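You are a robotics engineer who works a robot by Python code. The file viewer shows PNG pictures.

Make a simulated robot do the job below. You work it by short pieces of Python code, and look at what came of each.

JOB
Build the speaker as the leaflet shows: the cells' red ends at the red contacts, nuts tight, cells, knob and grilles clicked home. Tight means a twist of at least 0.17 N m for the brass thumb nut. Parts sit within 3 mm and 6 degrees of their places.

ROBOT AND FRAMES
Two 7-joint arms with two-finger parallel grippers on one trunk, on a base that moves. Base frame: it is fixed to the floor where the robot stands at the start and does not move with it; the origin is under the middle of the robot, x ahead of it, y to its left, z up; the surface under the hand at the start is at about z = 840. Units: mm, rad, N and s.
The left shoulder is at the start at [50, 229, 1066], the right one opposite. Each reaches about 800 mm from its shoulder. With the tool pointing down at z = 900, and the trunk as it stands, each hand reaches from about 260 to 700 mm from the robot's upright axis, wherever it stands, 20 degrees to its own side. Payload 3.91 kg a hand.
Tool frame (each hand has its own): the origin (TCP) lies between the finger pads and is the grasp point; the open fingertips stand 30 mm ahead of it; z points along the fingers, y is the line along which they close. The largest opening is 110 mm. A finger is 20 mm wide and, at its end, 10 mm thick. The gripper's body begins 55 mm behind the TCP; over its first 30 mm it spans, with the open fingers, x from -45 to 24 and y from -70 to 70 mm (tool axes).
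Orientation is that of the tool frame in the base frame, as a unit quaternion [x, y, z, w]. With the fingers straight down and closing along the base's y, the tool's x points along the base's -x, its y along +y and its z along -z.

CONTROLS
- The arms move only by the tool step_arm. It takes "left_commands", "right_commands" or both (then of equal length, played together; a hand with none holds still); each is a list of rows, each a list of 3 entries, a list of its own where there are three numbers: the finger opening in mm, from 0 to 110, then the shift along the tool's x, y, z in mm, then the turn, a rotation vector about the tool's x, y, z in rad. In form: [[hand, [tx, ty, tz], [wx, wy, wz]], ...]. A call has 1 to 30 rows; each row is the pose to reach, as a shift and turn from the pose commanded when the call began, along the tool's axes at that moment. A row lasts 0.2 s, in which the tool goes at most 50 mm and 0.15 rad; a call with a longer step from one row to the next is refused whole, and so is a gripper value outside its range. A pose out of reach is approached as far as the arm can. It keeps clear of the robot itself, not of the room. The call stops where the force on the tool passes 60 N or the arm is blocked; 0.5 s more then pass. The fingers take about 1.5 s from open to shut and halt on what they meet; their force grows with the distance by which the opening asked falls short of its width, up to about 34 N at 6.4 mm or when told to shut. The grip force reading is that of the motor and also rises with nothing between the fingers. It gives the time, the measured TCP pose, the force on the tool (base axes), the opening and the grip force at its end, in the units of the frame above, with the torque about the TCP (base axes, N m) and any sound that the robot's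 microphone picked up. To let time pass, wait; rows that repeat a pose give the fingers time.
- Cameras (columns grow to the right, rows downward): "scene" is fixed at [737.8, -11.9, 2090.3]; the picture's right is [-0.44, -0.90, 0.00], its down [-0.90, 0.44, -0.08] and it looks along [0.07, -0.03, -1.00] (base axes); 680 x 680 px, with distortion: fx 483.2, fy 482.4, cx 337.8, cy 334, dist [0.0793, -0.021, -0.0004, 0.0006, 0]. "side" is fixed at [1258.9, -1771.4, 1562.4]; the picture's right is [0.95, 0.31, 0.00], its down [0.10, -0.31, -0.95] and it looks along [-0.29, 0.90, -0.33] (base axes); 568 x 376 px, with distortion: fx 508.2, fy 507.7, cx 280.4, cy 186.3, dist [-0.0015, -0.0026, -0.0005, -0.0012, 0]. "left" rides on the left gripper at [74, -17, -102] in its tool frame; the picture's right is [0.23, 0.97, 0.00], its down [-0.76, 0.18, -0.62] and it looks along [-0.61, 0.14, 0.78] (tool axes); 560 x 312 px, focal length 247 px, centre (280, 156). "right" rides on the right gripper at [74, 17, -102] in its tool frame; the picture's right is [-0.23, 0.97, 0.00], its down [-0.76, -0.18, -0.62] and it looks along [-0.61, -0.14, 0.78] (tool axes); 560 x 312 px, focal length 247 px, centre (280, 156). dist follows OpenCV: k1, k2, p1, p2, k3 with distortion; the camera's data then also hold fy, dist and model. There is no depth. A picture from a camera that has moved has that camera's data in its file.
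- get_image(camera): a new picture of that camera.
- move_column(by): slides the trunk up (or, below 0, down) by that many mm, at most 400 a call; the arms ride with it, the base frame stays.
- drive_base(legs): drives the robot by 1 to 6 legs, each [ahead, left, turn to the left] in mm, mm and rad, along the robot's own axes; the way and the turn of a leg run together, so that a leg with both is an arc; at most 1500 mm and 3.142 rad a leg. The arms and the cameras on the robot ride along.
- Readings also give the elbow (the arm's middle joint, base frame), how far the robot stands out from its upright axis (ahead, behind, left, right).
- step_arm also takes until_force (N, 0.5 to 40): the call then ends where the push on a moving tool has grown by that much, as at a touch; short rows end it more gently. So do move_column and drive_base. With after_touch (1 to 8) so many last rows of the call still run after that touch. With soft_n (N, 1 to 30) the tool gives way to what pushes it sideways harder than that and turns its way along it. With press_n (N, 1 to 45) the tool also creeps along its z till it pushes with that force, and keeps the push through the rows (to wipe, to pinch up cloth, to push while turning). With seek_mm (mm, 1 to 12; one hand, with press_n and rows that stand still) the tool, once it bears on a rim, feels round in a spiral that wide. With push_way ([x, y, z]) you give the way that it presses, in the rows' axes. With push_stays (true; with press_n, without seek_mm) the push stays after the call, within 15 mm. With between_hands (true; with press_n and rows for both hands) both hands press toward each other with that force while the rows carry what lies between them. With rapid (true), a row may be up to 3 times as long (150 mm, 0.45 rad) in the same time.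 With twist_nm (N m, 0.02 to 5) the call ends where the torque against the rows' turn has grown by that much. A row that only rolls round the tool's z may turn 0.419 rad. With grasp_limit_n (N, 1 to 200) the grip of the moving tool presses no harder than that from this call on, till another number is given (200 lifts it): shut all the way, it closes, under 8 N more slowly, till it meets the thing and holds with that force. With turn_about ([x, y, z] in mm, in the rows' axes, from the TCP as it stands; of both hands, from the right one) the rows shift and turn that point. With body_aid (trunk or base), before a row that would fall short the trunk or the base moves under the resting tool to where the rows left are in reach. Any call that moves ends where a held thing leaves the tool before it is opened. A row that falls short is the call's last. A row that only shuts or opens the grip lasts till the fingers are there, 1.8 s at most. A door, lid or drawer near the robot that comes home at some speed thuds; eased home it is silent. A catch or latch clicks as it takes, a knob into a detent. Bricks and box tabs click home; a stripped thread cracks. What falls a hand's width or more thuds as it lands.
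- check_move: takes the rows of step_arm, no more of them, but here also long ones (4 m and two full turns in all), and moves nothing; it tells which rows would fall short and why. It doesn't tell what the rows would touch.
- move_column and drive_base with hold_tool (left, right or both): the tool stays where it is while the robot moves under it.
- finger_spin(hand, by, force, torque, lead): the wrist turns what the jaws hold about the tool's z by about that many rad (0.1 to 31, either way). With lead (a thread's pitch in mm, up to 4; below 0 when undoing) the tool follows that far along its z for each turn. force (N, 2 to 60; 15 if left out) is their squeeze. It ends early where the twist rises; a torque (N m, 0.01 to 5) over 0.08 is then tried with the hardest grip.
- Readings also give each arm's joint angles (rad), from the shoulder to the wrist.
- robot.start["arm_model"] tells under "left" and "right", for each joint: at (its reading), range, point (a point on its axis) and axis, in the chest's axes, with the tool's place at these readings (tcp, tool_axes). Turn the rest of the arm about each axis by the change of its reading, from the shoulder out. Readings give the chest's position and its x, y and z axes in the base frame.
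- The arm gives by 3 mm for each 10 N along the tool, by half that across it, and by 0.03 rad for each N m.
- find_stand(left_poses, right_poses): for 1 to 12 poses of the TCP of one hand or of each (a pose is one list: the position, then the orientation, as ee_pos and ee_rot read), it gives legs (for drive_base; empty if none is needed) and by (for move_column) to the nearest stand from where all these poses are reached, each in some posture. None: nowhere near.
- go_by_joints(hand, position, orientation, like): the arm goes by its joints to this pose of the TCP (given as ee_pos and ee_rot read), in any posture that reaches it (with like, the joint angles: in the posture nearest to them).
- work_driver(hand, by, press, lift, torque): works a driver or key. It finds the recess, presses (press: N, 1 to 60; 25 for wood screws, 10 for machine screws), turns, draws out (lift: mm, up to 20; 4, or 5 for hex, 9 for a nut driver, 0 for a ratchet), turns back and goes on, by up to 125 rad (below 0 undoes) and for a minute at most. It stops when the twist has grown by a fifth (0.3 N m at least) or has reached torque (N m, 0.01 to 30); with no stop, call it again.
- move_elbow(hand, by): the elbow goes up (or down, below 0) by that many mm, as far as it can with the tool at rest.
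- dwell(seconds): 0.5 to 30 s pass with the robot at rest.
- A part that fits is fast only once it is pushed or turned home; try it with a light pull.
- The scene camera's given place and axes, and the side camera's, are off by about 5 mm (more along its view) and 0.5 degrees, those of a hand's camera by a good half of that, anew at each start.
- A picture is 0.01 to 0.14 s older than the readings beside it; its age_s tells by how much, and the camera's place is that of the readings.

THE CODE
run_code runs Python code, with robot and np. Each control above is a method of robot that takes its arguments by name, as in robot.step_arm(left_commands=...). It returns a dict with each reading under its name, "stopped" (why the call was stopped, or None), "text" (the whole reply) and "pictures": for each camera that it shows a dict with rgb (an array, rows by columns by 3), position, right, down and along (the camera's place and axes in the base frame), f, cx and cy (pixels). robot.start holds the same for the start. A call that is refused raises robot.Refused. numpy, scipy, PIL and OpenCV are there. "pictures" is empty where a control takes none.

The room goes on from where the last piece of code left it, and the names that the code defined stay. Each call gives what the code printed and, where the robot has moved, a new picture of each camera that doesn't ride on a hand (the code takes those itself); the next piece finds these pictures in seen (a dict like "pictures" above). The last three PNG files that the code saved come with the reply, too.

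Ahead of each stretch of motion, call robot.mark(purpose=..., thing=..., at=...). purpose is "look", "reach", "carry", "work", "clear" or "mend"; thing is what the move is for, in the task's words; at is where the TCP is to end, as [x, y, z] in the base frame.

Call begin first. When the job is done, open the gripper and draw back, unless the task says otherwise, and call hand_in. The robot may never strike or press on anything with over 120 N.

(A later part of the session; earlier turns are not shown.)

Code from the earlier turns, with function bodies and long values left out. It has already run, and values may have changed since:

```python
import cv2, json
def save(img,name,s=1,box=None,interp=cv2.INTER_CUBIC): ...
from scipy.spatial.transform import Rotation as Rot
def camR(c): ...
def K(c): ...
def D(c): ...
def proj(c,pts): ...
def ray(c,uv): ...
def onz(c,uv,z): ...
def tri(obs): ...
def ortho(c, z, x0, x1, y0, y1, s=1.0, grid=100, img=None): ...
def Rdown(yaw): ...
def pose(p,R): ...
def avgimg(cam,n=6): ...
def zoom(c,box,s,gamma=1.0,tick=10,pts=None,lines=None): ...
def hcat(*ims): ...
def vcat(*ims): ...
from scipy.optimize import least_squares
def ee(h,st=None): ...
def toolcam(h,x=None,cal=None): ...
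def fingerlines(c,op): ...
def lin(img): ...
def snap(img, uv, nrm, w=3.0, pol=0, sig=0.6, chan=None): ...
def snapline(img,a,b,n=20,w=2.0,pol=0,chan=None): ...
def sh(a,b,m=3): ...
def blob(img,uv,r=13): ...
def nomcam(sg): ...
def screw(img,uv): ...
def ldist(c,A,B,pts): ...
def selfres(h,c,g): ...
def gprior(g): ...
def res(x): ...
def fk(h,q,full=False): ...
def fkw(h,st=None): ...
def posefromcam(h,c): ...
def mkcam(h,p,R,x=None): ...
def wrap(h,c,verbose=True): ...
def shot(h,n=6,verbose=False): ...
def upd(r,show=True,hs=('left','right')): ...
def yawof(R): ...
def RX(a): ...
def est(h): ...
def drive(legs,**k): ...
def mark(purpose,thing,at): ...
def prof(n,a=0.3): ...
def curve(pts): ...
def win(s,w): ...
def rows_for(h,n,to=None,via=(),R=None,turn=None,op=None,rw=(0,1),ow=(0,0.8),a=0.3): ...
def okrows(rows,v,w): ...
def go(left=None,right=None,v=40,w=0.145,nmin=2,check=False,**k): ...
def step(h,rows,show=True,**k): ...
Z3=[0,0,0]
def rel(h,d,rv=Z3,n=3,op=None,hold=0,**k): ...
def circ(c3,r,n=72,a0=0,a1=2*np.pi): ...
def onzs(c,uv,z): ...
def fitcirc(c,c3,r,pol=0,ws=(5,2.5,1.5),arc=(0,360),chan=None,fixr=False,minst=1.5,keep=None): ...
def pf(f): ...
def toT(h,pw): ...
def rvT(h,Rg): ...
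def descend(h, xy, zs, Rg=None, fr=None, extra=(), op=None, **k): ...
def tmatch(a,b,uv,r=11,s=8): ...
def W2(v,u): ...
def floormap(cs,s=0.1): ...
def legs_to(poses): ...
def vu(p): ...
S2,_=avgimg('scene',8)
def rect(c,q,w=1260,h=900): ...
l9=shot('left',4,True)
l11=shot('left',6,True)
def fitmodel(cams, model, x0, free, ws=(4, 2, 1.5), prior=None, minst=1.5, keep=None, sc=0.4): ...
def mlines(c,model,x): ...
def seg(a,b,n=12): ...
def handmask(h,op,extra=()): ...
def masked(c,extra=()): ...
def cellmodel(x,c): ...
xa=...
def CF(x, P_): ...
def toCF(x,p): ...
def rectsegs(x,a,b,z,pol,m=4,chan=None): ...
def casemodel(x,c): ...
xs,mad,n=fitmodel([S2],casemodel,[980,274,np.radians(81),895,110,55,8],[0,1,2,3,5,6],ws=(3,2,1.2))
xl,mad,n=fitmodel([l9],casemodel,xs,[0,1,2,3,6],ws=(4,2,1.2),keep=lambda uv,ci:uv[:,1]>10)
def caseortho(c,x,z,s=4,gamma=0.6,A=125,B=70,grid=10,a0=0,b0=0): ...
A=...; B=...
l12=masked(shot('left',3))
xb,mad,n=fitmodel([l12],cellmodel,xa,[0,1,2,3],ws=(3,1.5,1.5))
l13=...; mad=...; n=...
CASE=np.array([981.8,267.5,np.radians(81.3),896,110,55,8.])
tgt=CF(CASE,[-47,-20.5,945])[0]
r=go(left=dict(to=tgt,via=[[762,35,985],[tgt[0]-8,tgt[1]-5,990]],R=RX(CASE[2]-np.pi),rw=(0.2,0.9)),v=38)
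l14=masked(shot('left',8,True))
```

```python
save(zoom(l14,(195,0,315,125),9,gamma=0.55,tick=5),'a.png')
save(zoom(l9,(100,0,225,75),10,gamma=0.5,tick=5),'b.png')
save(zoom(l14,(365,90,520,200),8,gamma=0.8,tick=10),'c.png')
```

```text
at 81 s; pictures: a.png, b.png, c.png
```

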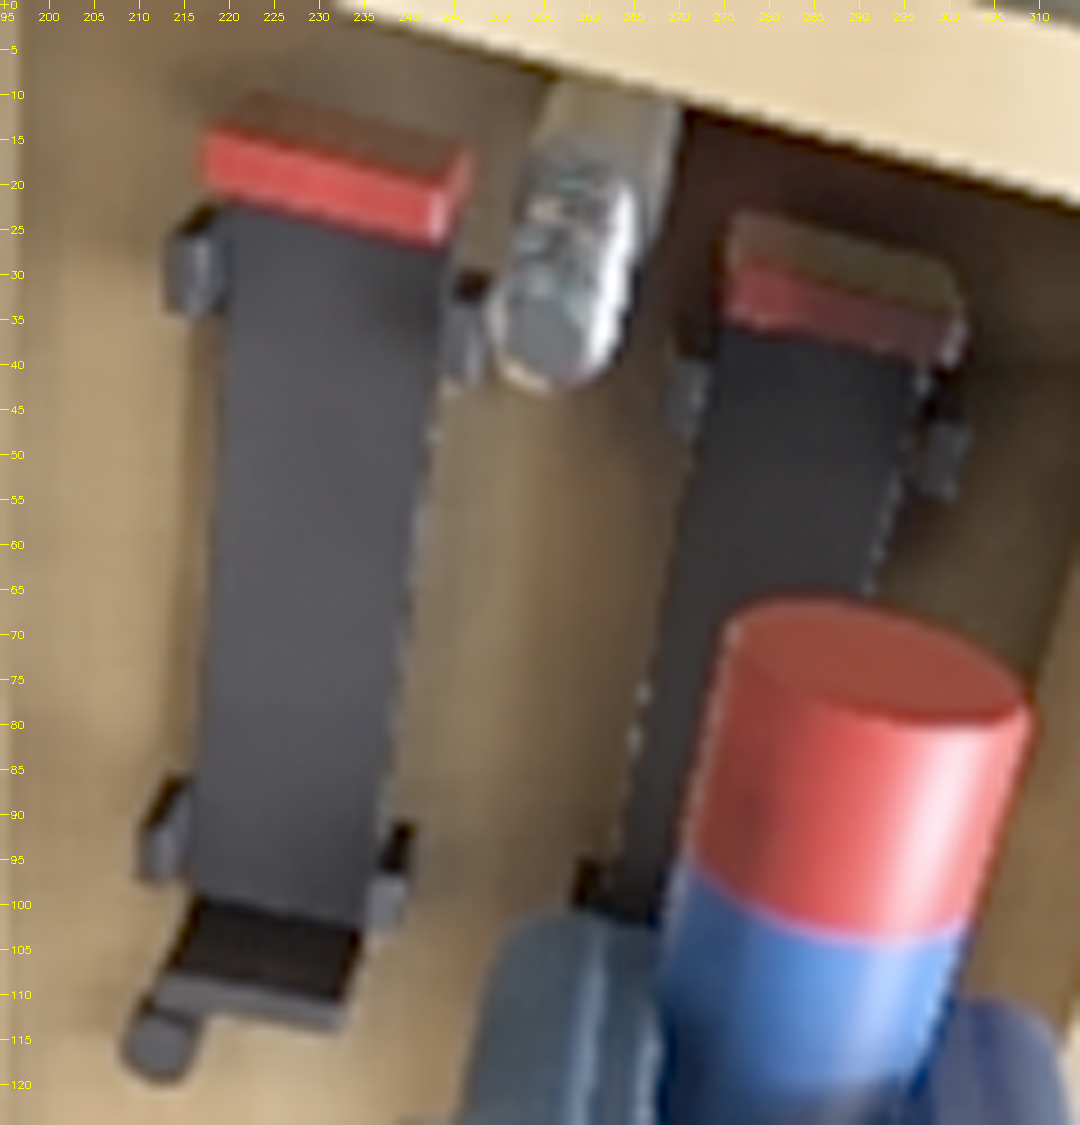

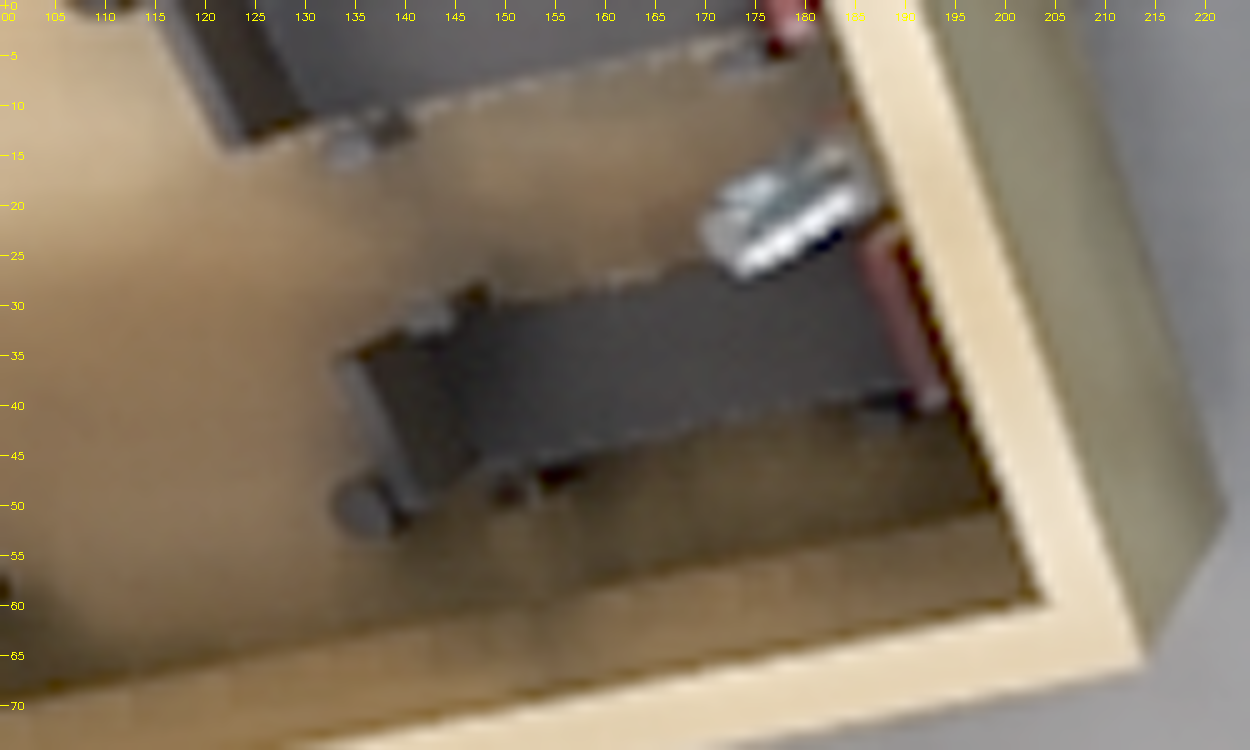

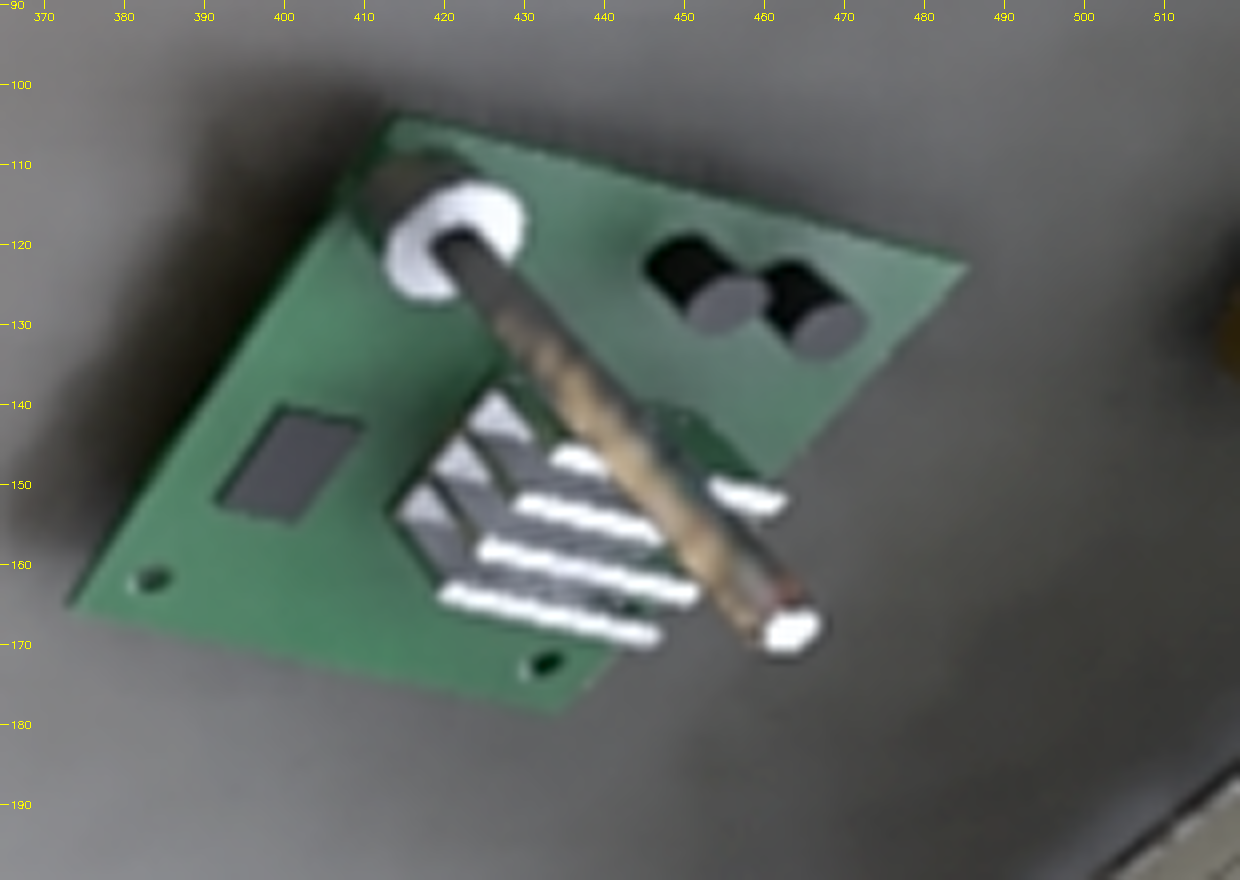

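```python
CP0=dict(x=983,y=267.5,yaw=np.radians(81.3),A=110,B=55,t=8,H=898,zf=848,bs=21,hw=9,ar=-82,tc=4,ak=-16,zc=864,zb=850,ast=94,zs=923,a1=-3,a2=58,bp=31,zp=860,zpin=866,zt=840.3)
def cpts(g):
    class O: pass
    o=O(); o.__dict__.update(g); d={}
    for sa,na in ((-1,'n'),(1,'f')):
        d['stud'+na]=(sa*o.ast,0,o.zs)
        for sb,nb in ((-1,'B'),(1,'F')):
            d['ro'+na+nb]=(sa*o.A,sb*o.B,o.H); d['ri'+na+nb]=(sa*(o.A-o.t),sb*(o.B-o.t),o.H); d['foot'+na+nb]=(sa*o.A,sb*o.B,o.zt); d['fl'+na+nb]=(sa*(o.A-o.t),sb*(o.B-o.t),o.zf)
    for sb,nb in ((-1,'B'),(1,'F')):
        d['post'+nb]=(o.a1,sb*o.bp,o.zp); d['pin'+nb]=(o.a2,sb*o.bp,o.zpin)
        for s2,n2 in ((-1,'-'),(1,'+')):
            b=sb*o.bs+s2*o.hw
            d['ri'+nb+n2]=(o.ar,b,o.zc); d['ro'+nb+n2]=(o.ar-o.tc,b,o.zc); d['ki'+nb+n2]=(o.ak,b,o.zc); d['ko'+nb+n2]=(o.ak+o.tc,b,o.zc); d['kb'+nb+n2]=(o.ak,b,o.zb)
    x=[o.x,o.y,o.yaw]
    return {k:CF(x,v)[0] for k,v in d.items()}
def pert(c,x):
    R=Rot.from_rotvec(x[3:6]); piv=c.get('p',c['position']); o={k:v for k,v in c.items() if k in('f','fy','cx','cy','dist','rgb','mask','h','st')}
    o['position']=piv+R.apply(c['position']-piv)+x[:3]
    for k in('right','down','along'): o[k]=R.apply(c[k])
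    if 'p' in c: o['p']=c['p']+x[:3]; o['R']=R*c['R']
    return o
def bundle(views,ptsfun,g0,pri,show=True):
    ks=list(g0); n=len(ks)
    def rs(x,rep=False):
        g=dict(zip(ks,x[:n])); P_=ptsfun(g); r=[(g[k]-m)/s for k,(m,s) in pri.items()]
        for i,v in enumerate(views):
            xi=x[n+6*i:n+6*i+6]; c=pert(v['c'],xi); sp,sr=v.get('sd',(0.7,0.002)); r+=list(xi[:3]/sp)+list(xi[3:]/sr); px=v.get('px',0.4)
            es={}
            for k,uv in v.get('pts',{}).items(): e=proj(c,P_[k])[0]-uv; r+=list(e/px); es[k]=np.round(e,1).tolist()
            for (a,b),E in v.get('lines',{}).items():
                e=ldist(c,P_[a],P_[a]+(P_[b]-P_[a])*0.5,E); r+=list(e/(px*0.6)); es[a+'-'+b]=np.round(e,1).tolist()
            if rep: print(' view',i,xi,{k:e for k,e in es.items() if max(map(abs,e))>0.7})
        return np.array(r)
    s=least_squares(rs,np.r_[[g0[k] for k in ks],np.zeros(6*len(views))],loss='soft_l1',x_scale='jac')
    g=dict(zip(ks,s.x[:n])); sd=np.sqrt(np.diag(np.linalg.pinv(s.jac.T@s.jac)))
    if show: rs(s.x,True); print(', '.join('%s %.2f(%.2f)'%(k,g[k]*(57.296 if k in('yaw','rx','ry') else 1),e*(57.296 if k in('yaw','rx','ry') else 1)) for k,e in zip(ks,sd)),'cost',round(s.cost,1))
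    return g,[pert(v['c'],s.x[n+6*i:n+6*i+6]) for i,v in enumerate(views)]
im=l14['rgb']
V14=dict(c=l14,pts={'roF+':(217.3,13.6),'roF-':(244,20.3),'riF+':(216.7,20),'riF-':(243.3,26.6),'roB+':(275.7,28.5),'riB+':(274.6,34.3),'roB-':(301.7,34.8),'riB-':(300.3,40.5),
  'kiF+':(212.3,107),'kiF-':(233,110.8),'koF-':(232.5,114.3),'kbF+':(216.3,99.2),'kbF-':(235,102.7),'studn':(255.2,36.7),'postF':(212.3,116),'pinF':(207.6,168.3)},
  lines={('ronF','rofF'):snapline(im,(154.5,5),(167.5,172),40,2),('ronB','rofB'):snapline(im,(362,22),(319,132),40,2),('rinB','rifB'):snapline(im,(342,34),(315,110),30,2),
         ('rinB','rinF'):snapline(im,(338,28),(272,11.5),30,2),('ronB','ronF'):snapline(im,(358,15.5),(312,3),30,2),('flnF','flfF'):snapline(im,(196.8,5),(194.6,150),30,2),('flnB','flfB'):snapline(im,(323,30),(311,70),20,2)})
im=l9['rgb']
V9=dict(c=l9,pts={'kiF-':(124,14.3),'kbF-':(130.8,11.3),'kiB+':(135,35),'kiB-':(142,50),'kbB-':(147.5,46),'riB+':(185.3,24.3),'riB-':(191.3,40.3),'studn':(172.3,23.2),'studf':(6.5,57.5),'postB':(135.7,50.3),'pinB':(91,60.7),'pinF':(58.8,8.3),'footnB':(222.6,50.3),'flfB':(78,74)},
  lines={('ronB','rofB'):snapline(im,(208,67),(58,95),40,2),('rinB','rifB'):snapline(im,(198,61),(58,87.5),40,2),('rinB','rinF'):snapline(im,(203,56),(184,4),30,2),('ronB','ronF'):snapline(im,(213,62),(193.5,4),30,2),
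         ('rifB','rifF'):snapline(im,(49,85),(32,63),20,2),('rofB','rofF'):snapline(im,(48,93),(26,65),20,2)})
PRI={'zt':(840.3,0.4),'hw':(9,0.5)}
CG,cs=bundle([V14,V9],cpts,CP0,PRI)
CASE=np.array([CG[k] for k in('x','y','yaw','H','A','B','t')])
print('tcp in case frame',toCF(CASE,cs[0]['p']),np.degrees(yawof(cs[0]['R'])),cs[0]['R'].as_matrix()[:,2])
xd,mad,n=fitmodel([l14],cellmodel,[*(l14['p']+l14['R'].apply([0,0,25])),yawof(l14['R']),0,9,63.9,12.85],[0,1,2,3,4],ws=(2,1.5,1.5)); print(xd,np.degrees(xd[3]),mad,n,toT('left',xd[:3]))
```

```text
view 0 [-0.385 -0.346  0.298 -0.001 -0.     0.   ] {'roB+': [0.8, 0.0], 'kbF+': [-1.0, -0.7]}
 view 1 [ 0.385  0.346 -0.105 -0.     0.    -0.   ] {'kbF-': [-0.1, 0.9], 'studn': [-0.0, -0.8], 'footnB': [0.2, 1.1]}
x 982.48(0.68), y 265.39(1.37), yaw 81.36(0.10), A 109.12(0.85), B 54.96(0.52), t 8.40(0.12), H 899.79(1.74), zf 848.42(2.17), bs 19.98(0.28), hw 8.86(0.14), ar -82.10(0.93), tc 3.78(0.19), ak -16.14(1.34), zc 865.69(2.58), zb 850.21(2.89), ast 92.77(0.71), zs 927.23(1.64), a1 0.53(2.04), a2 59.83(2.76), bp 30.15(0.47), zp 852.56(3.52), zpin 859.88(3.40), zt 840.24(0.40) cost 22.4
tcp in case frame [-46.212 -21.671 947.198] -98.75135937646961 [-0.002  0.005 -1.   ]
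[954.215 222.68  923.794  -1.719   0.003   9.     63.9    12.85 ] -98.47755273010517 0.12665661219255184 52 [ 0.782  0.112 23.102]
at 81 s; pictures: none, as the robot has not moved
```

```python
off=l14['p']-cs[0]['p']
tgt=CF(CASE,[-49.4,-20,902])[0]+off
r=descend('left',tgt,[940,928,915,906,902],RX(CASE[2]-np.pi),until_force=4)
l15=masked(shot('left',8,True))
def caselines(c,g):
    P_=cpts(g); L=[]
    for ks in (['ronB','rofB','rofF','ronF','ronB'],['rinB','rifB','rifF','rinF','rinB'],['roF+','roF-','riF-','riF+','roF+'],['roB+','roB-','riB-','riB+','roB+'],['koF+','koF-','kiF-','kiF+','koF+'],['koB+','koB-','kiB-','kiB+','koB+'],['kbF+','kbF-']):
        L.append(proj(c,[P_[k] for k in ks]))
    return L
print(toCF(CASE,l15['p']))
print({k:np.round(proj(l15,v)[0],1).tolist() for k,v in cpts(CG).items()})
save(zoom(l15,(180,20,325,150),8,gamma=0.55,tick=5),'a.png')
save(zoom(l15,(100,0,450,230),3.5,gamma=0.65,tick=20,lines=caselines(l15,CG)),'b.png')
```

```text
t=83.6 stopped: None | left joints allow a turn about the tool's z of: [3.316, -2.618]
   left [955.9 221.  901.6] yaw -98.8 zax [ 0.001 -0.004] F [-0.3, -0.1, -0.4] T [0.01, 0.01, 0.05] op 16.7 gf 31.7 
      q [1.665, 0.424, -1.583, 1.962, 1.663, -1.566, 0.367] elb [825.2, -51.0, 1091.9]
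left ee [955.9 221.  901.6] cam-ee [-0.914 -1.544  2.077] [ 0.002 -0.002  0.001] fk-ee [ 0.556 -0.91   0.212] [ 0.     0.    -0.001]
[-47.876 -19.612 901.6  ]
{'studn': [249.6, 77.6], 'ronB': [397.1, 43.4], 'rinB': [368.7, 59.4], 'footnB': [359.8, 17.0], 'flnB': [343.9, 31.8], 'ronF': [105.8, -32.5], 'rinF': [134.8, 1.8], 'footnF': [167.8, -34.9], 'flnF': [179.5, -10.8], 'studf': [214.3, 304.7], 'rofB': [278.5, 285.2], 'rifB': [271.6, 280.1], 'footfB': [278.8, 230.7], 'flfB': [272.9, 231.6], 'rofF': [156.4, 272.1], 'rifF': [165.8, 268.5], 'footfF': [178.4, 216.9], 'flfF': [184.0, 219.5], 'postB': [278.4, 161.7], 'pinB': [264.4, 214.5], 'riB-': [308.1, 66.3], 'roB-': [310.1, 59.6], 'kiB-': [281.5, 155.7], 'koB-': [280.4, 159.7], 'kbB-': [281.5, 143.3], 'riB+': [277.4, 59.2], 'roB+': [278.9, 52.2], 'kiB+': [257.4, 151.4], 'koB+': [256.6, 155.4], 'kbB+': [258.9, 139.1], 'postF': [202.6, 148.3], 'pinF': [198.3, 204.9], 'riF-': [237.4, 49.8], 'roF-': [238.2, 42.5], 'kiF-': [226.3, 145.8], 'koF-': [225.8, 149.9], 'kbF-': [229.8, 133.7], 'riF+': [204.1, 42.0], 'roF+': [204.4, 34.5], 'kiF+': [200.6, 141.1], 'koF+': [200.5, 145.4], 'kbF+': [205.9, 129.2]}
at 84 s; pictures: scene, side, a.png, b.png
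```

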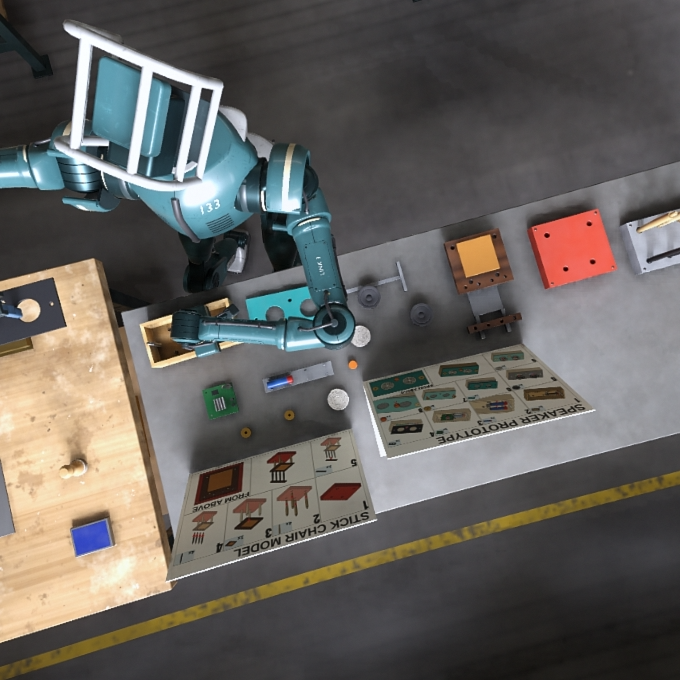

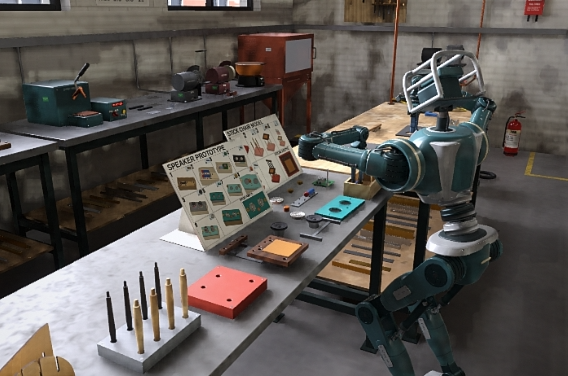

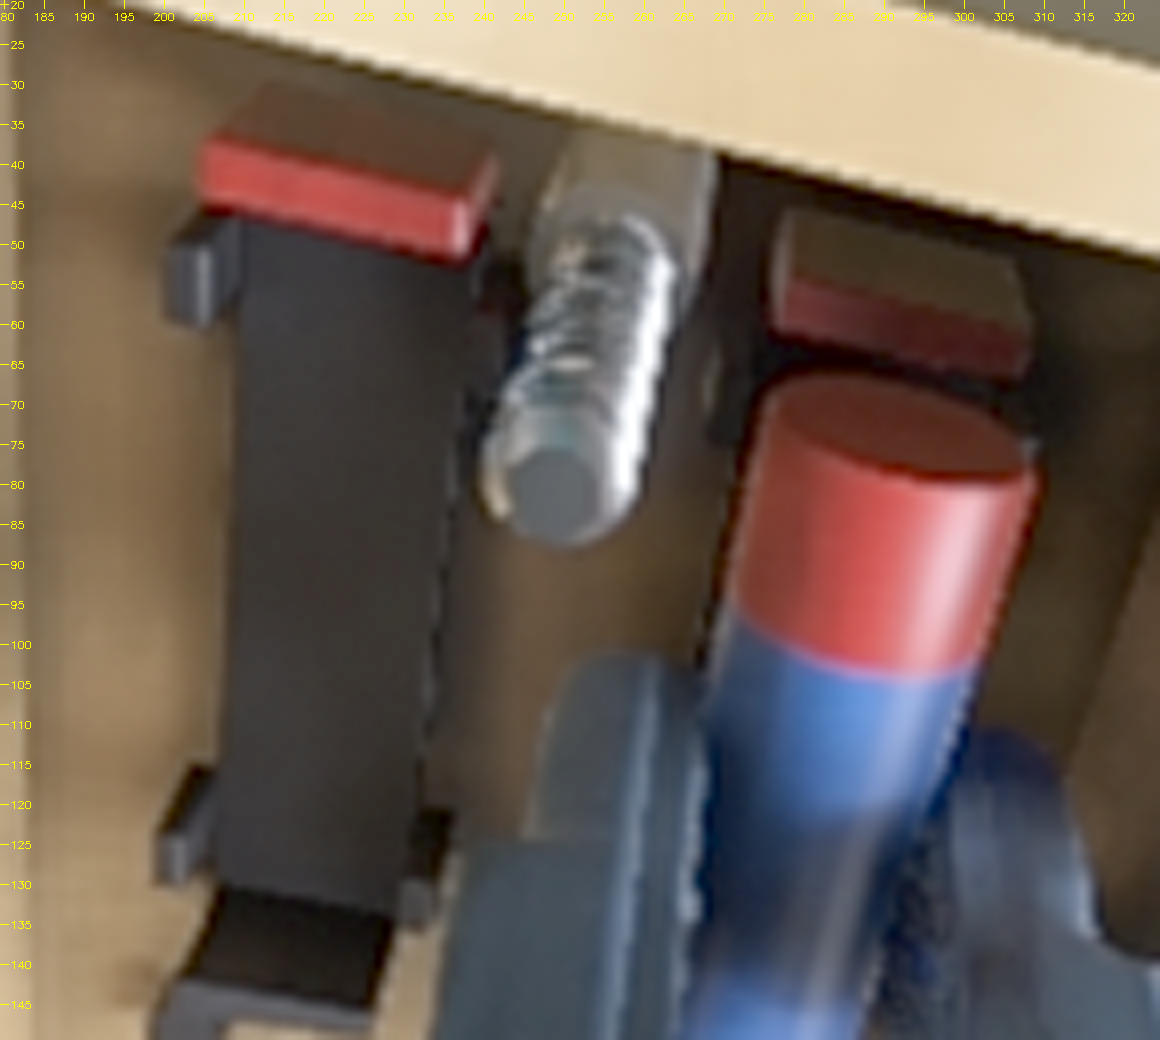

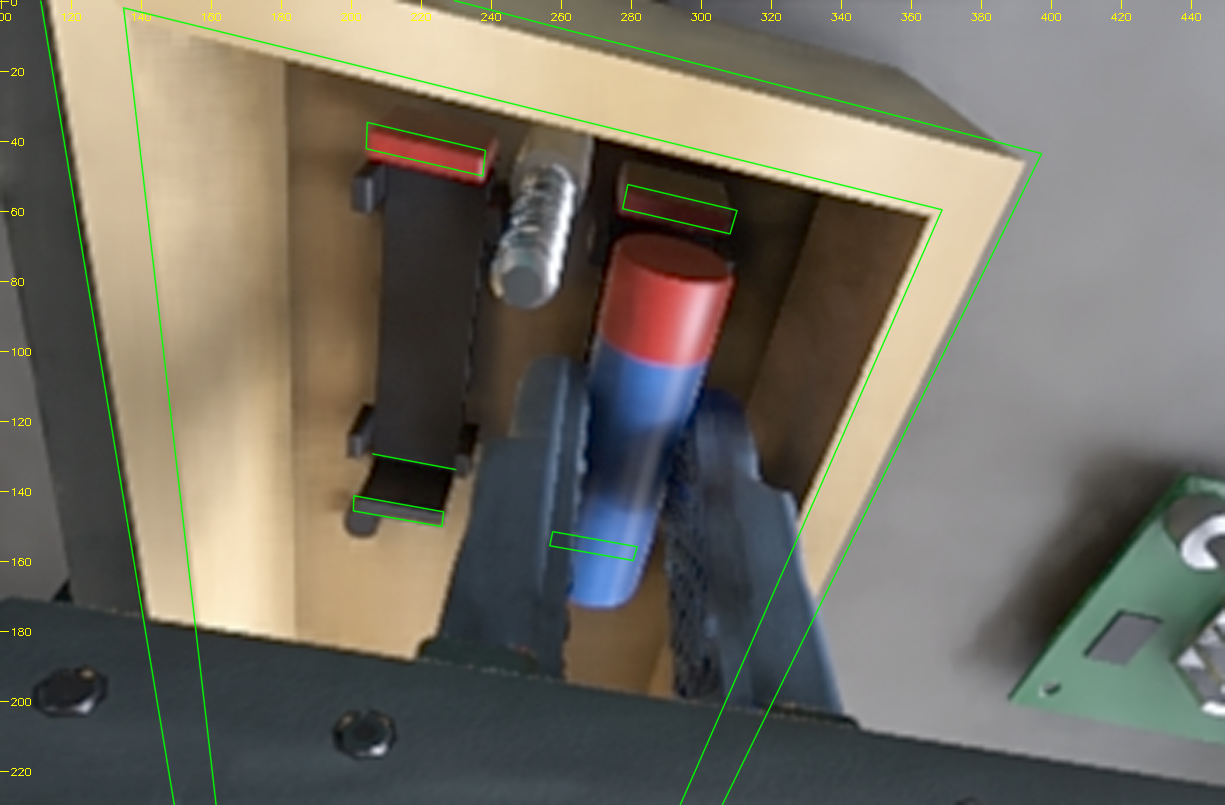

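```python
im=l15['rgb']
V15=dict(c=l15,sd=(1.0,0.002),pts={'roF+':(205,36.2),'roF-':(238.6,44.5),'riF+':(204.3,44.2),'riF-':(237.8,52.2),'roB+':(277.8,53.2),'riB+':(276.4,60.5),'roB-':(308.6,60.7),'riB-':(307,67.3),
  'kiF+':(201.7,141.5),'kiF-':(226.8,145.8),'kbF+':(207,129.7),'kbF-':(229.6,134),'studn':(248.8,81.2),'postF':(203,148.7),'footnB':(357,18)},
  lines={('ronF','rofF'):snapline(im,(114.5,8),(141.5,170),40,2),('ronB','rofB'):snapline(im,(391,50),(336,165),40,2),('rinB','rifB'):snapline(im,(364,65),(329,142),30,2),
         ('rinB','rinF'):snapline(im,(360,60),(160,11),60,2),('ronB','ronF'):snapline(im,(385,44),(222,2.5),40,2),('flnF','flfF'):snapline(im,(181.3,22),(183.7,170),30,2),('flnB','flfB'):snapline(im,(333,57),(316,105),20,2)})
CG,cs=bundle([V14,V9,V15],cpts,CG,PRI)
CASE=np.array([CG[k] for k in('x','y','yaw','H','A','B','t')])
c=cs[2]
xd,mad,n=fitmodel([l15],cellmodel,[*(l15['p']+l15['R'].apply([0,0,25])),yawof(l15['R']),0,9,63.9,12.85],[0,1,3,4,6],ws=(2,1.5,1.5)); ct=toT('left',xd[:3]); print(xd,np.degrees(xd[3]),mad,n,ct)
print('cell',toCF(CASE,c['p']+c['R'].apply(ct)),'slot',(CG['ar']+CG['ak'])/2,-CG['bs'],'len',CG['ak']-CG['ar'],np.degrees(yawof(c['R'])),c['R'].as_matrix()[:,2])
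```

```text
view 0 [-0.338 -0.128  0.185 -0.    -0.     0.001] {'koF-': [0.0, 0.9], 'kbF+': [-1.0, -0.5]}
 view 1 [ 0.558  0.756 -0.234 -0.     0.    -0.   ] {'kbF-': [-0.1, 1.0], 'footnB': [0.3, 0.9]}
 view 2 [-0.28  -1.291  2.202  0.001  0.    -0.001] {}
x 982.45(0.58), y 265.11(0.85), yaw 81.38(0.08), A 108.67(0.47), B 54.57(0.26), t 8.29(0.07), H 900.61(0.76), zf 849.55(0.98), bs 19.89(0.19), hw 8.90(0.10), ar -81.56(0.49), tc 3.89(0.14), ak -15.54(0.84), zc 865.77(1.59), zb 850.41(1.77), ast 92.31(0.44), zs 928.30(0.80), a1 0.56(1.43), a2 59.99(2.37), bp 29.99(0.39), zp 853.65(2.31), zpin 860.34(2.89), zt 840.16(0.43) cost 36.1
[955.764 221.396 876.6    -1.713   0.031   9.     65.263  12.85 ] -98.16266774992056 0.12997036584824595 51 [-0.474  0.238 24.998]
cell [-48.501 -19.926 878.803] slot -48.55380785495349 -19.894705249619616 len 66.02227258609093 -98.8191773858126 [ 0.001 -0.003 -1.   ]
at 84 s; pictures: none, as the robot has not moved
```

```python
mark('work','cell',[955.9,221,883])
r=step('left',[[8,(0,0,z),Z3] for z in (3,6,9,12,14,16,17.5,19,20.5,22,23.5)],until_force=8)
l16=masked(shot('left',4,True))
print([tmatch(l15,l16,uv) for uv in [(288,95),(292,78)]])
save(zoom(l16,(180,30,340,190),6,gamma=0.55,tick=10),'a.png')
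```

```text
t=85.7 stopped: stopped in row 8 (left hand): the force on the tool changed by as much as was asked; the commanded pose now lies on the row's line, as far along as the tool got | left joints allow a turn about the tool's z of: [3.316, -2.618] ; stopped in row 8 (left hand): the force on the tool changed by as much as was asked; the commanded pose now lies on the row's line, as far along as the tool got
   left [954.9 220.  887.3] yaw -98.8 zax [-0.    -0.006] F [-0.2, 0.7, -2.9] T [0.0, 0.01, -0.06] op 16.7 gf 31.6 
      q [1.653, 0.422, -1.62, 1.963, 1.637, -1.532, 0.367] elb [824.0, -50.1, 1088.0]
left ee [954.9 220.  887.3] cam-ee [ 0.704 -1.019  1.185] [ 0.    -0.002  0.002] fk-ee [ 1.561  0.952 -0.304] [ 0.001 -0.001 -0.002]
[(array([-8.  , -3.75]), 0.6123010516166687), (array([-6. , -0.5]), 0.7147560715675354)]
at 86 s; pictures: scene, side, a.png
```

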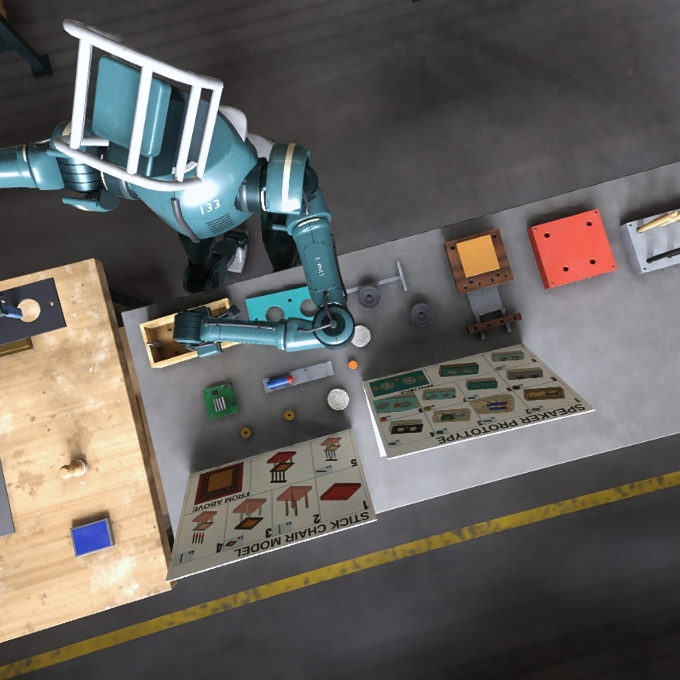

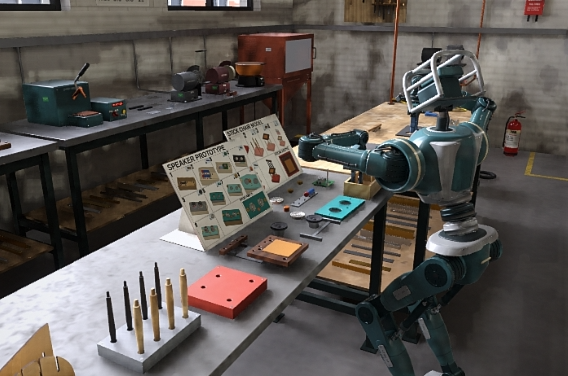

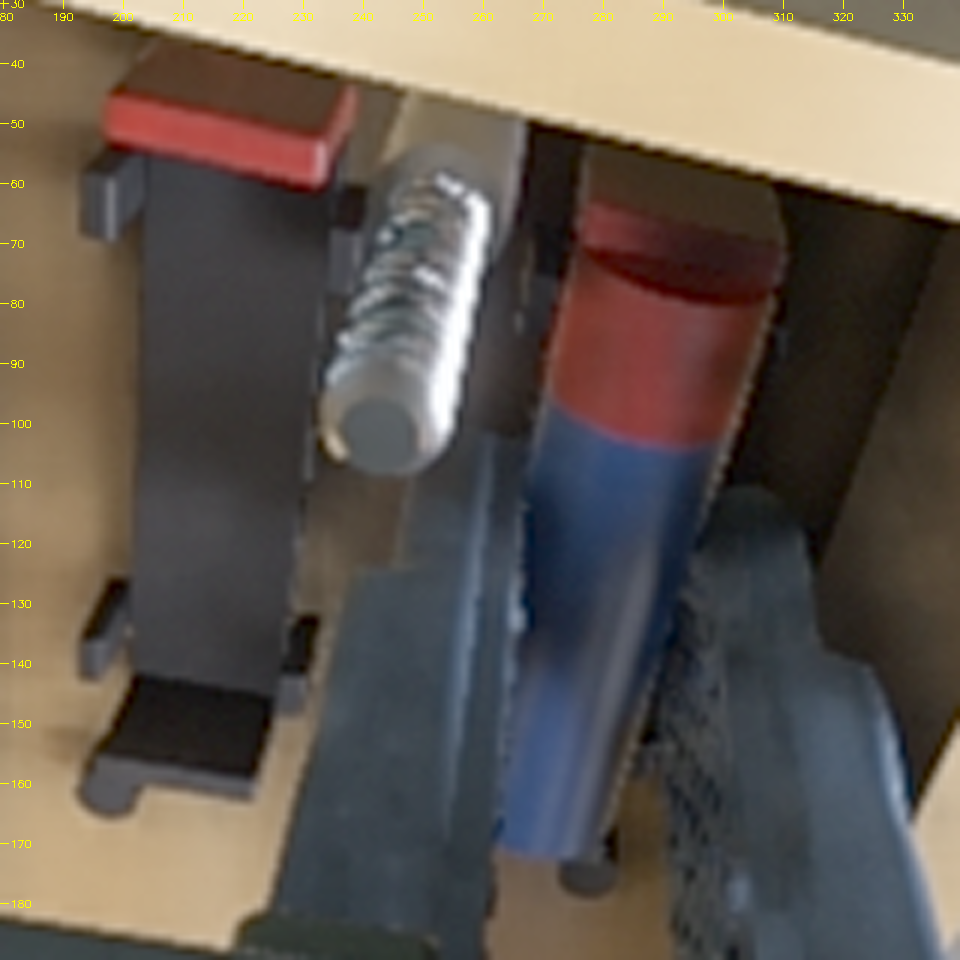

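```python
r=step('left',[[8,(0,0,z),Z3] for z in (2,4,6,7.5,9,9)])
print(r['text'])
l17=masked(shot('left',4,True))
save(zoom(l17,(180,30,340,190),6,gamma=0.55,tick=10),'a.png')
```

```text
t=86.9 stopped: None | left joints allow a turn about the tool's z of: [3.316, -2.618] ; heard: snap
   left [956.7 219.5 882.8] yaw -98.9 zax [-0.001  0.004] F [-1.5, 0.6, 7.9] T [0.04, 0.01, 0.05] op 16.7 gf 31.5 
      q [1.644, 0.428, -1.623, 1.969, 1.621, -1.522, 0.37] elb [821.7, -48.8, 1085.8]
time_s: 86.9
left_ee_pos: [956.7, 219.5, 882.8]
left_ee_rot: [-0.65, 0.76, 0.002, 0.001]
left_force: [-1.5, 0.6, 7.9]
left_ft_torque: [0.04, 0.01, 0.05]
left_opening: 16.7
left_grip_force: 31.5
left_joint angles: [1.644, 0.428, -1.623, 1.969, 1.621, -1.522, 0.37]
left_elbow: [821.7, -48.8, 1085.8]
right_ee_pos: [1149.9, 559.7, 1069.9]
right_ee_rot: [0.08, 0.997, -0.002, -0.002]
right_force: [0.1, 0.4, -0.7]
right_ft_torque: [0.03, -0.01, -0.04]
right_opening: 40.0
right_grip_force: 30.1
right_joint angles: [2.374, 1.182, -1.913, 1.829, -1.175, 1.885, 0.265]
right_elbow: [1433.3, 568.8, 1157.4]
left joints allow a turn about the tool's z of: [3.316, -2.618]
trunk travel left (down, up): [-287.0, 216.0]
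robot x, y, heading: [1293.8, 56.2, 2.588]
stands out: [482.0, 295.0, 394.0, 575.0]
chest position: [1291.5, 59.8, 1066.0]
chest axes: [[-0.85, 0.5269, 0.0003], [-0.5269, -0.85, 0.0001], [0.0003, -0.0001, 1.0]]
heard: snap
left ee [956.7 219.5 882.8] cam-ee [-1.874  0.666  1.531] [-0.    -0.     0.005] fk-ee [-0.778  1.241  0.812] [-0.     0.     0.003]
at 87 s; pictures: scene, side, a.png
```

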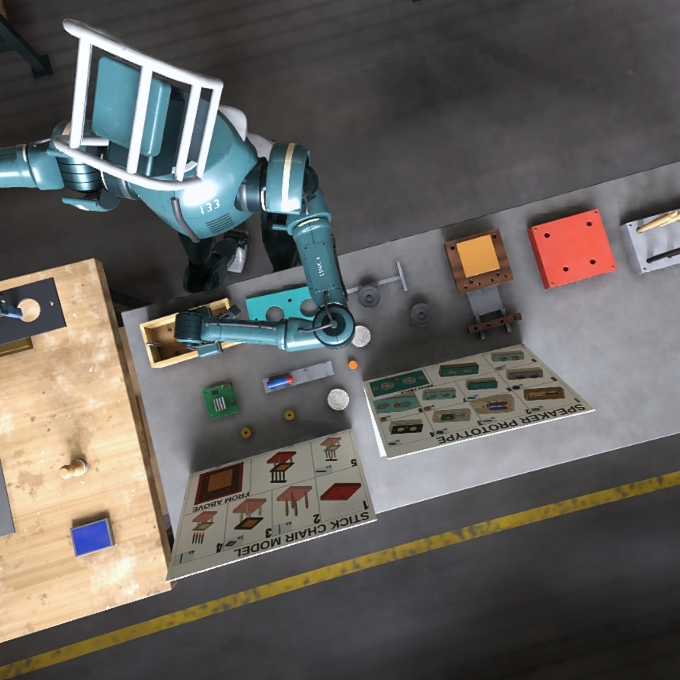

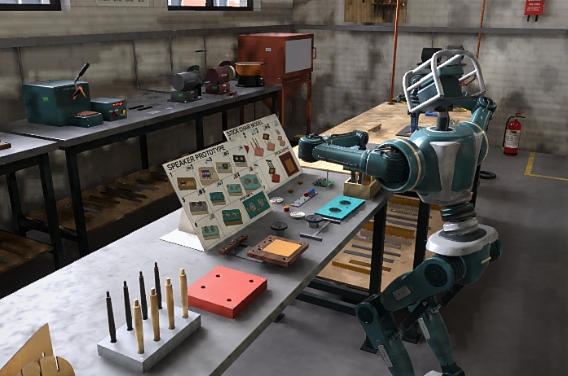

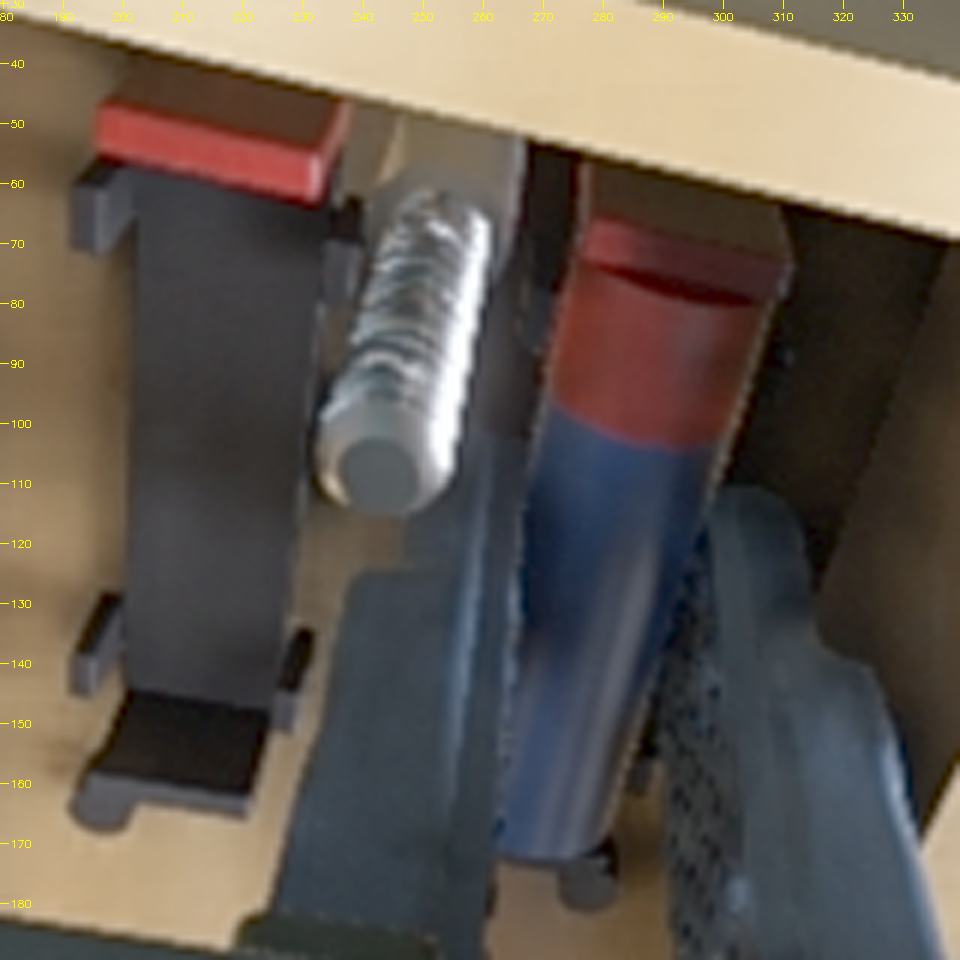

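```python
r=step('left',[[8,(0,0,z),Z3] for z in (-3,-5,-5,-5)])
l18=masked(shot('left',3,True))
print([tmatch(l17,l18,uv) for uv in [(243,104),(210,155),(225,55),(288,98)]])
```

```text
t=87.8 stopped: None | left joints allow a turn about the tool's z of: [3.316, -2.618]
   left [956.6 220.1 882.3] yaw -98.8 zax [ 0.006 -0.   ] F [0.0, -0.7, -2.5] T [0.08, -0.01, 0.05] op 16.7 gf 31.7 
      q [1.644, 0.426, -1.621, 1.969, 1.628, -1.527, 0.37] elb [821.7, -48.8, 1085.8]
left ee [956.6 220.1 882.3] cam-ee [-0.14  -1.016  2.753] [-0.     0.003  0.002] fk-ee [ 0.526 -0.216  1.498] [-0.001  0.003 -0.001]
[(array([-1., -1.]), 0.962529182434082), (array([ 0.  , -0.25]), 0.9955906271934509), (array([ 0. , -0.5]), 0.9850022792816162), (array([0., 0.]), 0.9827844500541687)]
at 88 s; pictures: scene, side
```

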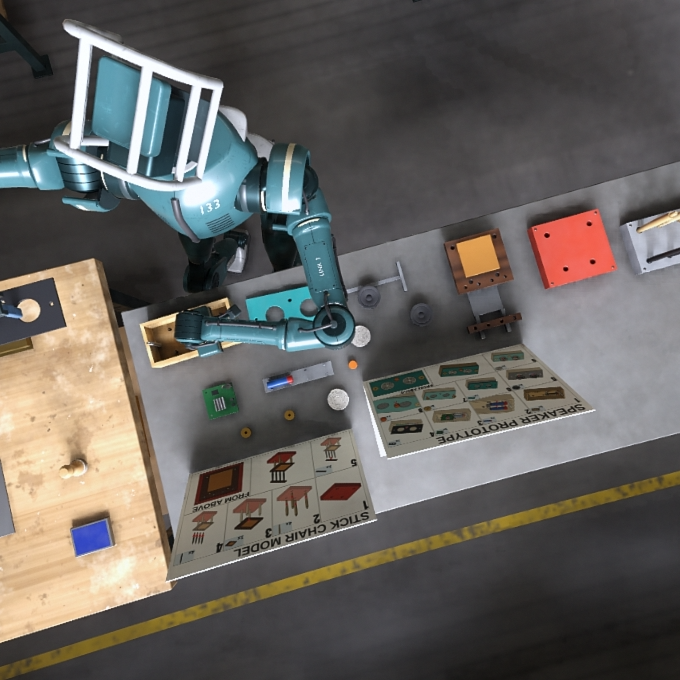

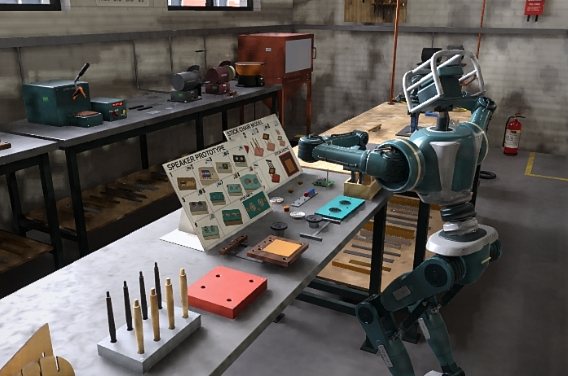

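```python
mark('clear','cell',[956,220,975])
r=step('left',[[21.5,Z3,Z3]])
p=est('left')[0]
mark('reach','second cell',[779.5,128,877.7])
r=go(left=dict(to=[779.5,128,912],via=[[p[0]+0.5,p[1],945],[p[0]+0.5,p[1],995],[779.5,128,985]],R=RX(np.radians(-100.8)),op=32,ow=(0.3,1),rw=(0.3,0.9)),v=36)
l19=masked(shot('left',6,True))
def fitcell(c,guess):
    # seed from the colour blobs, then fit the edges
    im=c['rgb'].astype(float); red=((im[...,0]-np.maximum(im[...,1],im[...,2]))>0.35*im[...,0])&(im[...,0]>40)
    n,lab,stt,cen=cv2.connectedComponentsWithStats(red.astype(np.uint8)); x=np.array(guess,float)
    a=np.array([np.cos(x[3]),np.sin(x[3]),0]); e=proj(c,x[:3]+a*26)[0]
    i=min([k for k in range(1,n) if stt[k,4]>150],key=lambda k:np.linalg.norm(cen[k]-e))
    x[:3]=onz(c,cen[i],x[2])-a*26
    return fitmodel([c],cellmodel,x,[0,1,3],ws=(2.5,1.5,1.5))
xa,mad,n=fitcell(l19,[779.5,128,852.2,np.radians(-100.8),0,9,64.3,12.85]); print(xa,np.degrees(xa[3]),mad,n)
save(zoom(l19,(0,0,560,240),2.5,tick=20,gamma=0.8,lines=mlines(l19,cellmodel,xa)),'a.png')
```

```text
t=88.4 stopped: None | left joints allow a turn about the tool's z of: [3.316, -2.618]
   left [956.6 219.8 885. ] yaw -98.8 zax [ 0.003 -0.   ] F [-0.8, 0.2, 0.7] T [0.01, -0.02, 0.02] op 21.5 gf 0.0 
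      q [1.646, 0.426, -1.62, 1.969, 1.63, -1.527, 0.37] elb [821.7, -48.8, 1085.8]
t=91.3 stopped: None | left joints allow a turn about the tool's z of: [2.618, -3.316]
   left [779.8 128.2 912.9] yaw -100.6 zax [ 0.005 -0.006] F [0.5, -0.7, 0.6] T [0.0, -0.01, 0.0] op 31.3 gf 0.1 
      q [1.639, 0.808, -1.548, 1.738, 1.632, -1.641, -0.271] elb [825.1, -169.5, 1082.2]
left ee [779.8 128.2 912.9] cam-ee [-1.     0.124  0.87 ] [ 0.001  0.    -0.001] fk-ee [-0.539  0.125 -0.974] [-0.001  0.002 -0.002]
[780.011 127.44  852.2    -1.75    0.      9.     64.3    12.85 ] -100.2526422859037 0.2319028093835268 83
at 91 s; pictures: scene, side, a.png
```

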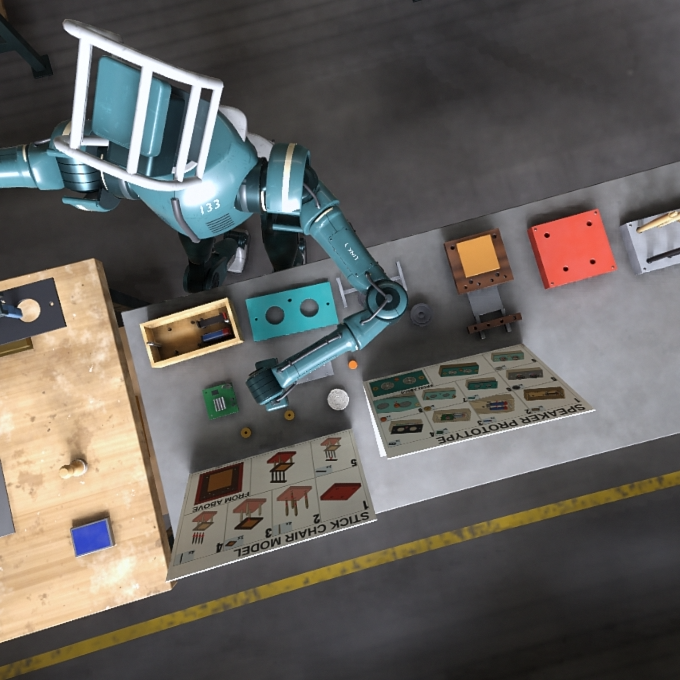

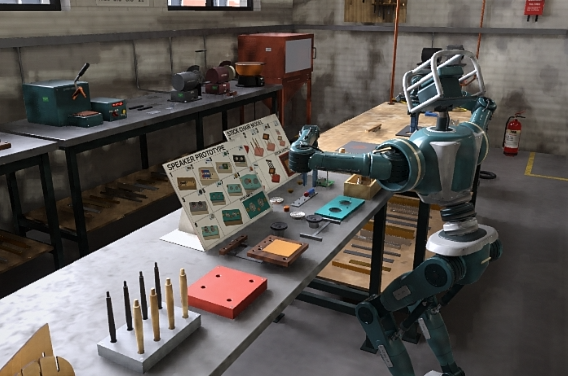

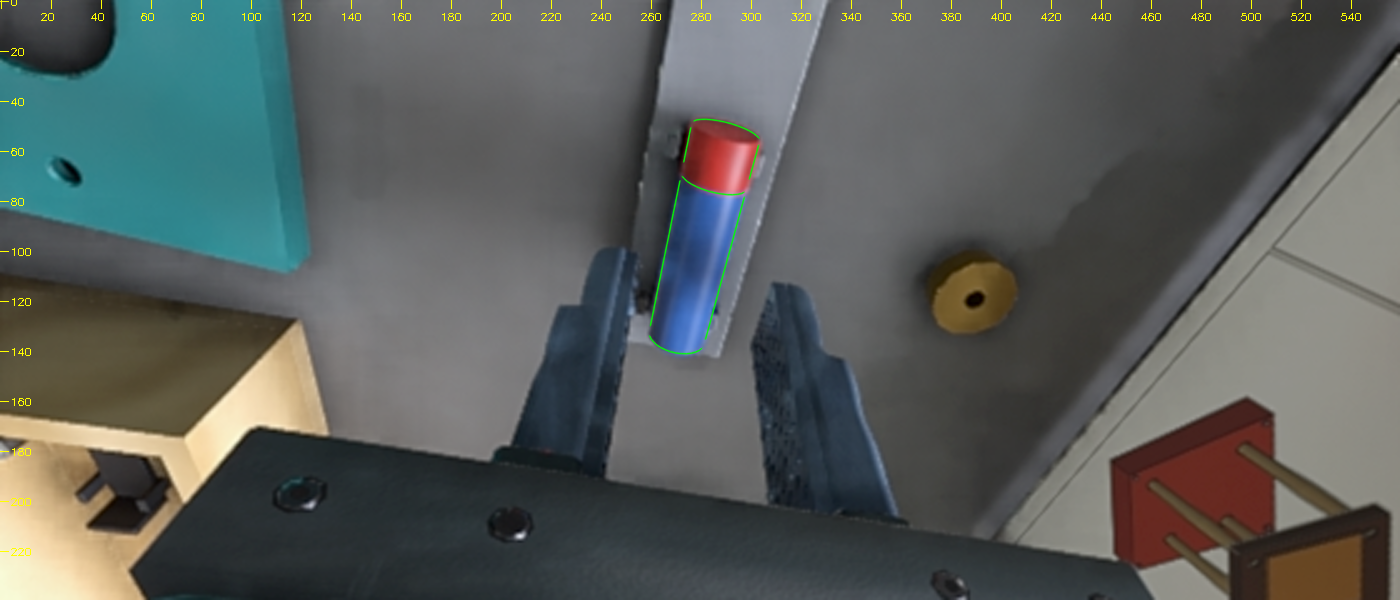

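```python
r=descend('left',xa[:2],[906,897,887,881,877.7],RX(np.radians(-100.7)),until_force=5)
l20=masked(shot('left',3))
xb,mad,n=fitcell(l20,xa); print(xb,np.degrees(xb[3]),mad,n,toT('left',xb[:3]))
if r['stopped'] is None and np.linalg.norm(xb[:2]-l20['p'][:2])<3 and mad<0.4:
    r=step('left',[[8,Z3,Z3]])
    if 15<r['left_opening']<18.5:
        tgt=CF(CASE,[-48.8,19.9,936])[0]
        mark('carry','second cell',[tgt[0],tgt[1],883])
        r=go(left=dict(to=tgt,via=[[780,128,990],[tgt[0]-3,tgt[1]+12,1000]],R=RX(CASE[2]-np.pi),rw=(0.2,0.9)),v=38)
        l21=masked(shot('left',8,True))
        save(zoom(l21,(150,0,450,230),4,gamma=0.65,tick=20,lines=caselines(l21,CG)),'a.png')
else: save(l20['rgb'],'a.png',2)
```

```text
t=93.1 stopped: None | left joints allow a turn about the tool's z of: [2.618, -3.142]
   left [779.3 127.6 876.1] yaw -100.7 zax [-0.005 -0.004] F [0.0, 0.0, -0.6] T [-0.03, -0.02, 0.03] op 31.3 gf 0.0 
      q [1.573, 0.815, -1.571, 1.756, 1.567, -1.574, -0.264] elb [821.1, -168.2, 1067.5]
[778.757 126.494 852.2    -1.762   0.      9.     64.3    12.85 ] -100.94005938434819 0.23118801107253995 83 [ 1.077  0.237 23.906]
t=93.7 stopped: None | left joints allow a turn about the tool's z of: [2.618, -3.142]
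   left [779.4 127.7 876.1] yaw -100.7 zax [-0.005 -0.004] F [-0.3, -0.3, -0.2] T [-0.01, 0.0, 0.01] op 16.7 gf 31.6 
      q [1.573, 0.815, -1.571, 1.754, 1.567, -1.574, -0.264] elb [821.1, -168.2, 1067.5]
t=96.6 stopped: None | left joints allow a turn about the tool's z of: [3.491, -3.316]
   left [994.6 214.  937.9] yaw -98.8 zax [-0.003  0.003] F [0.0, 0.4, -0.7] T [0.06, -0.04, 0.02] op 16.6 gf 31.9 
      q [1.747, 0.384, -1.536, 2.044, 1.759, -1.583, 0.494] elb [828.9, -39.7, 1118.6]
left ee [994.6 214.  937.9] cam-ee [-0.569 -0.431  0.82 ] [0.002 0.001 0.002] fk-ee [ 0.759 -0.789 -1.405] [ 0.001 -0.002 -0.001]
at 97 s; pictures: scene, side, a.png
```

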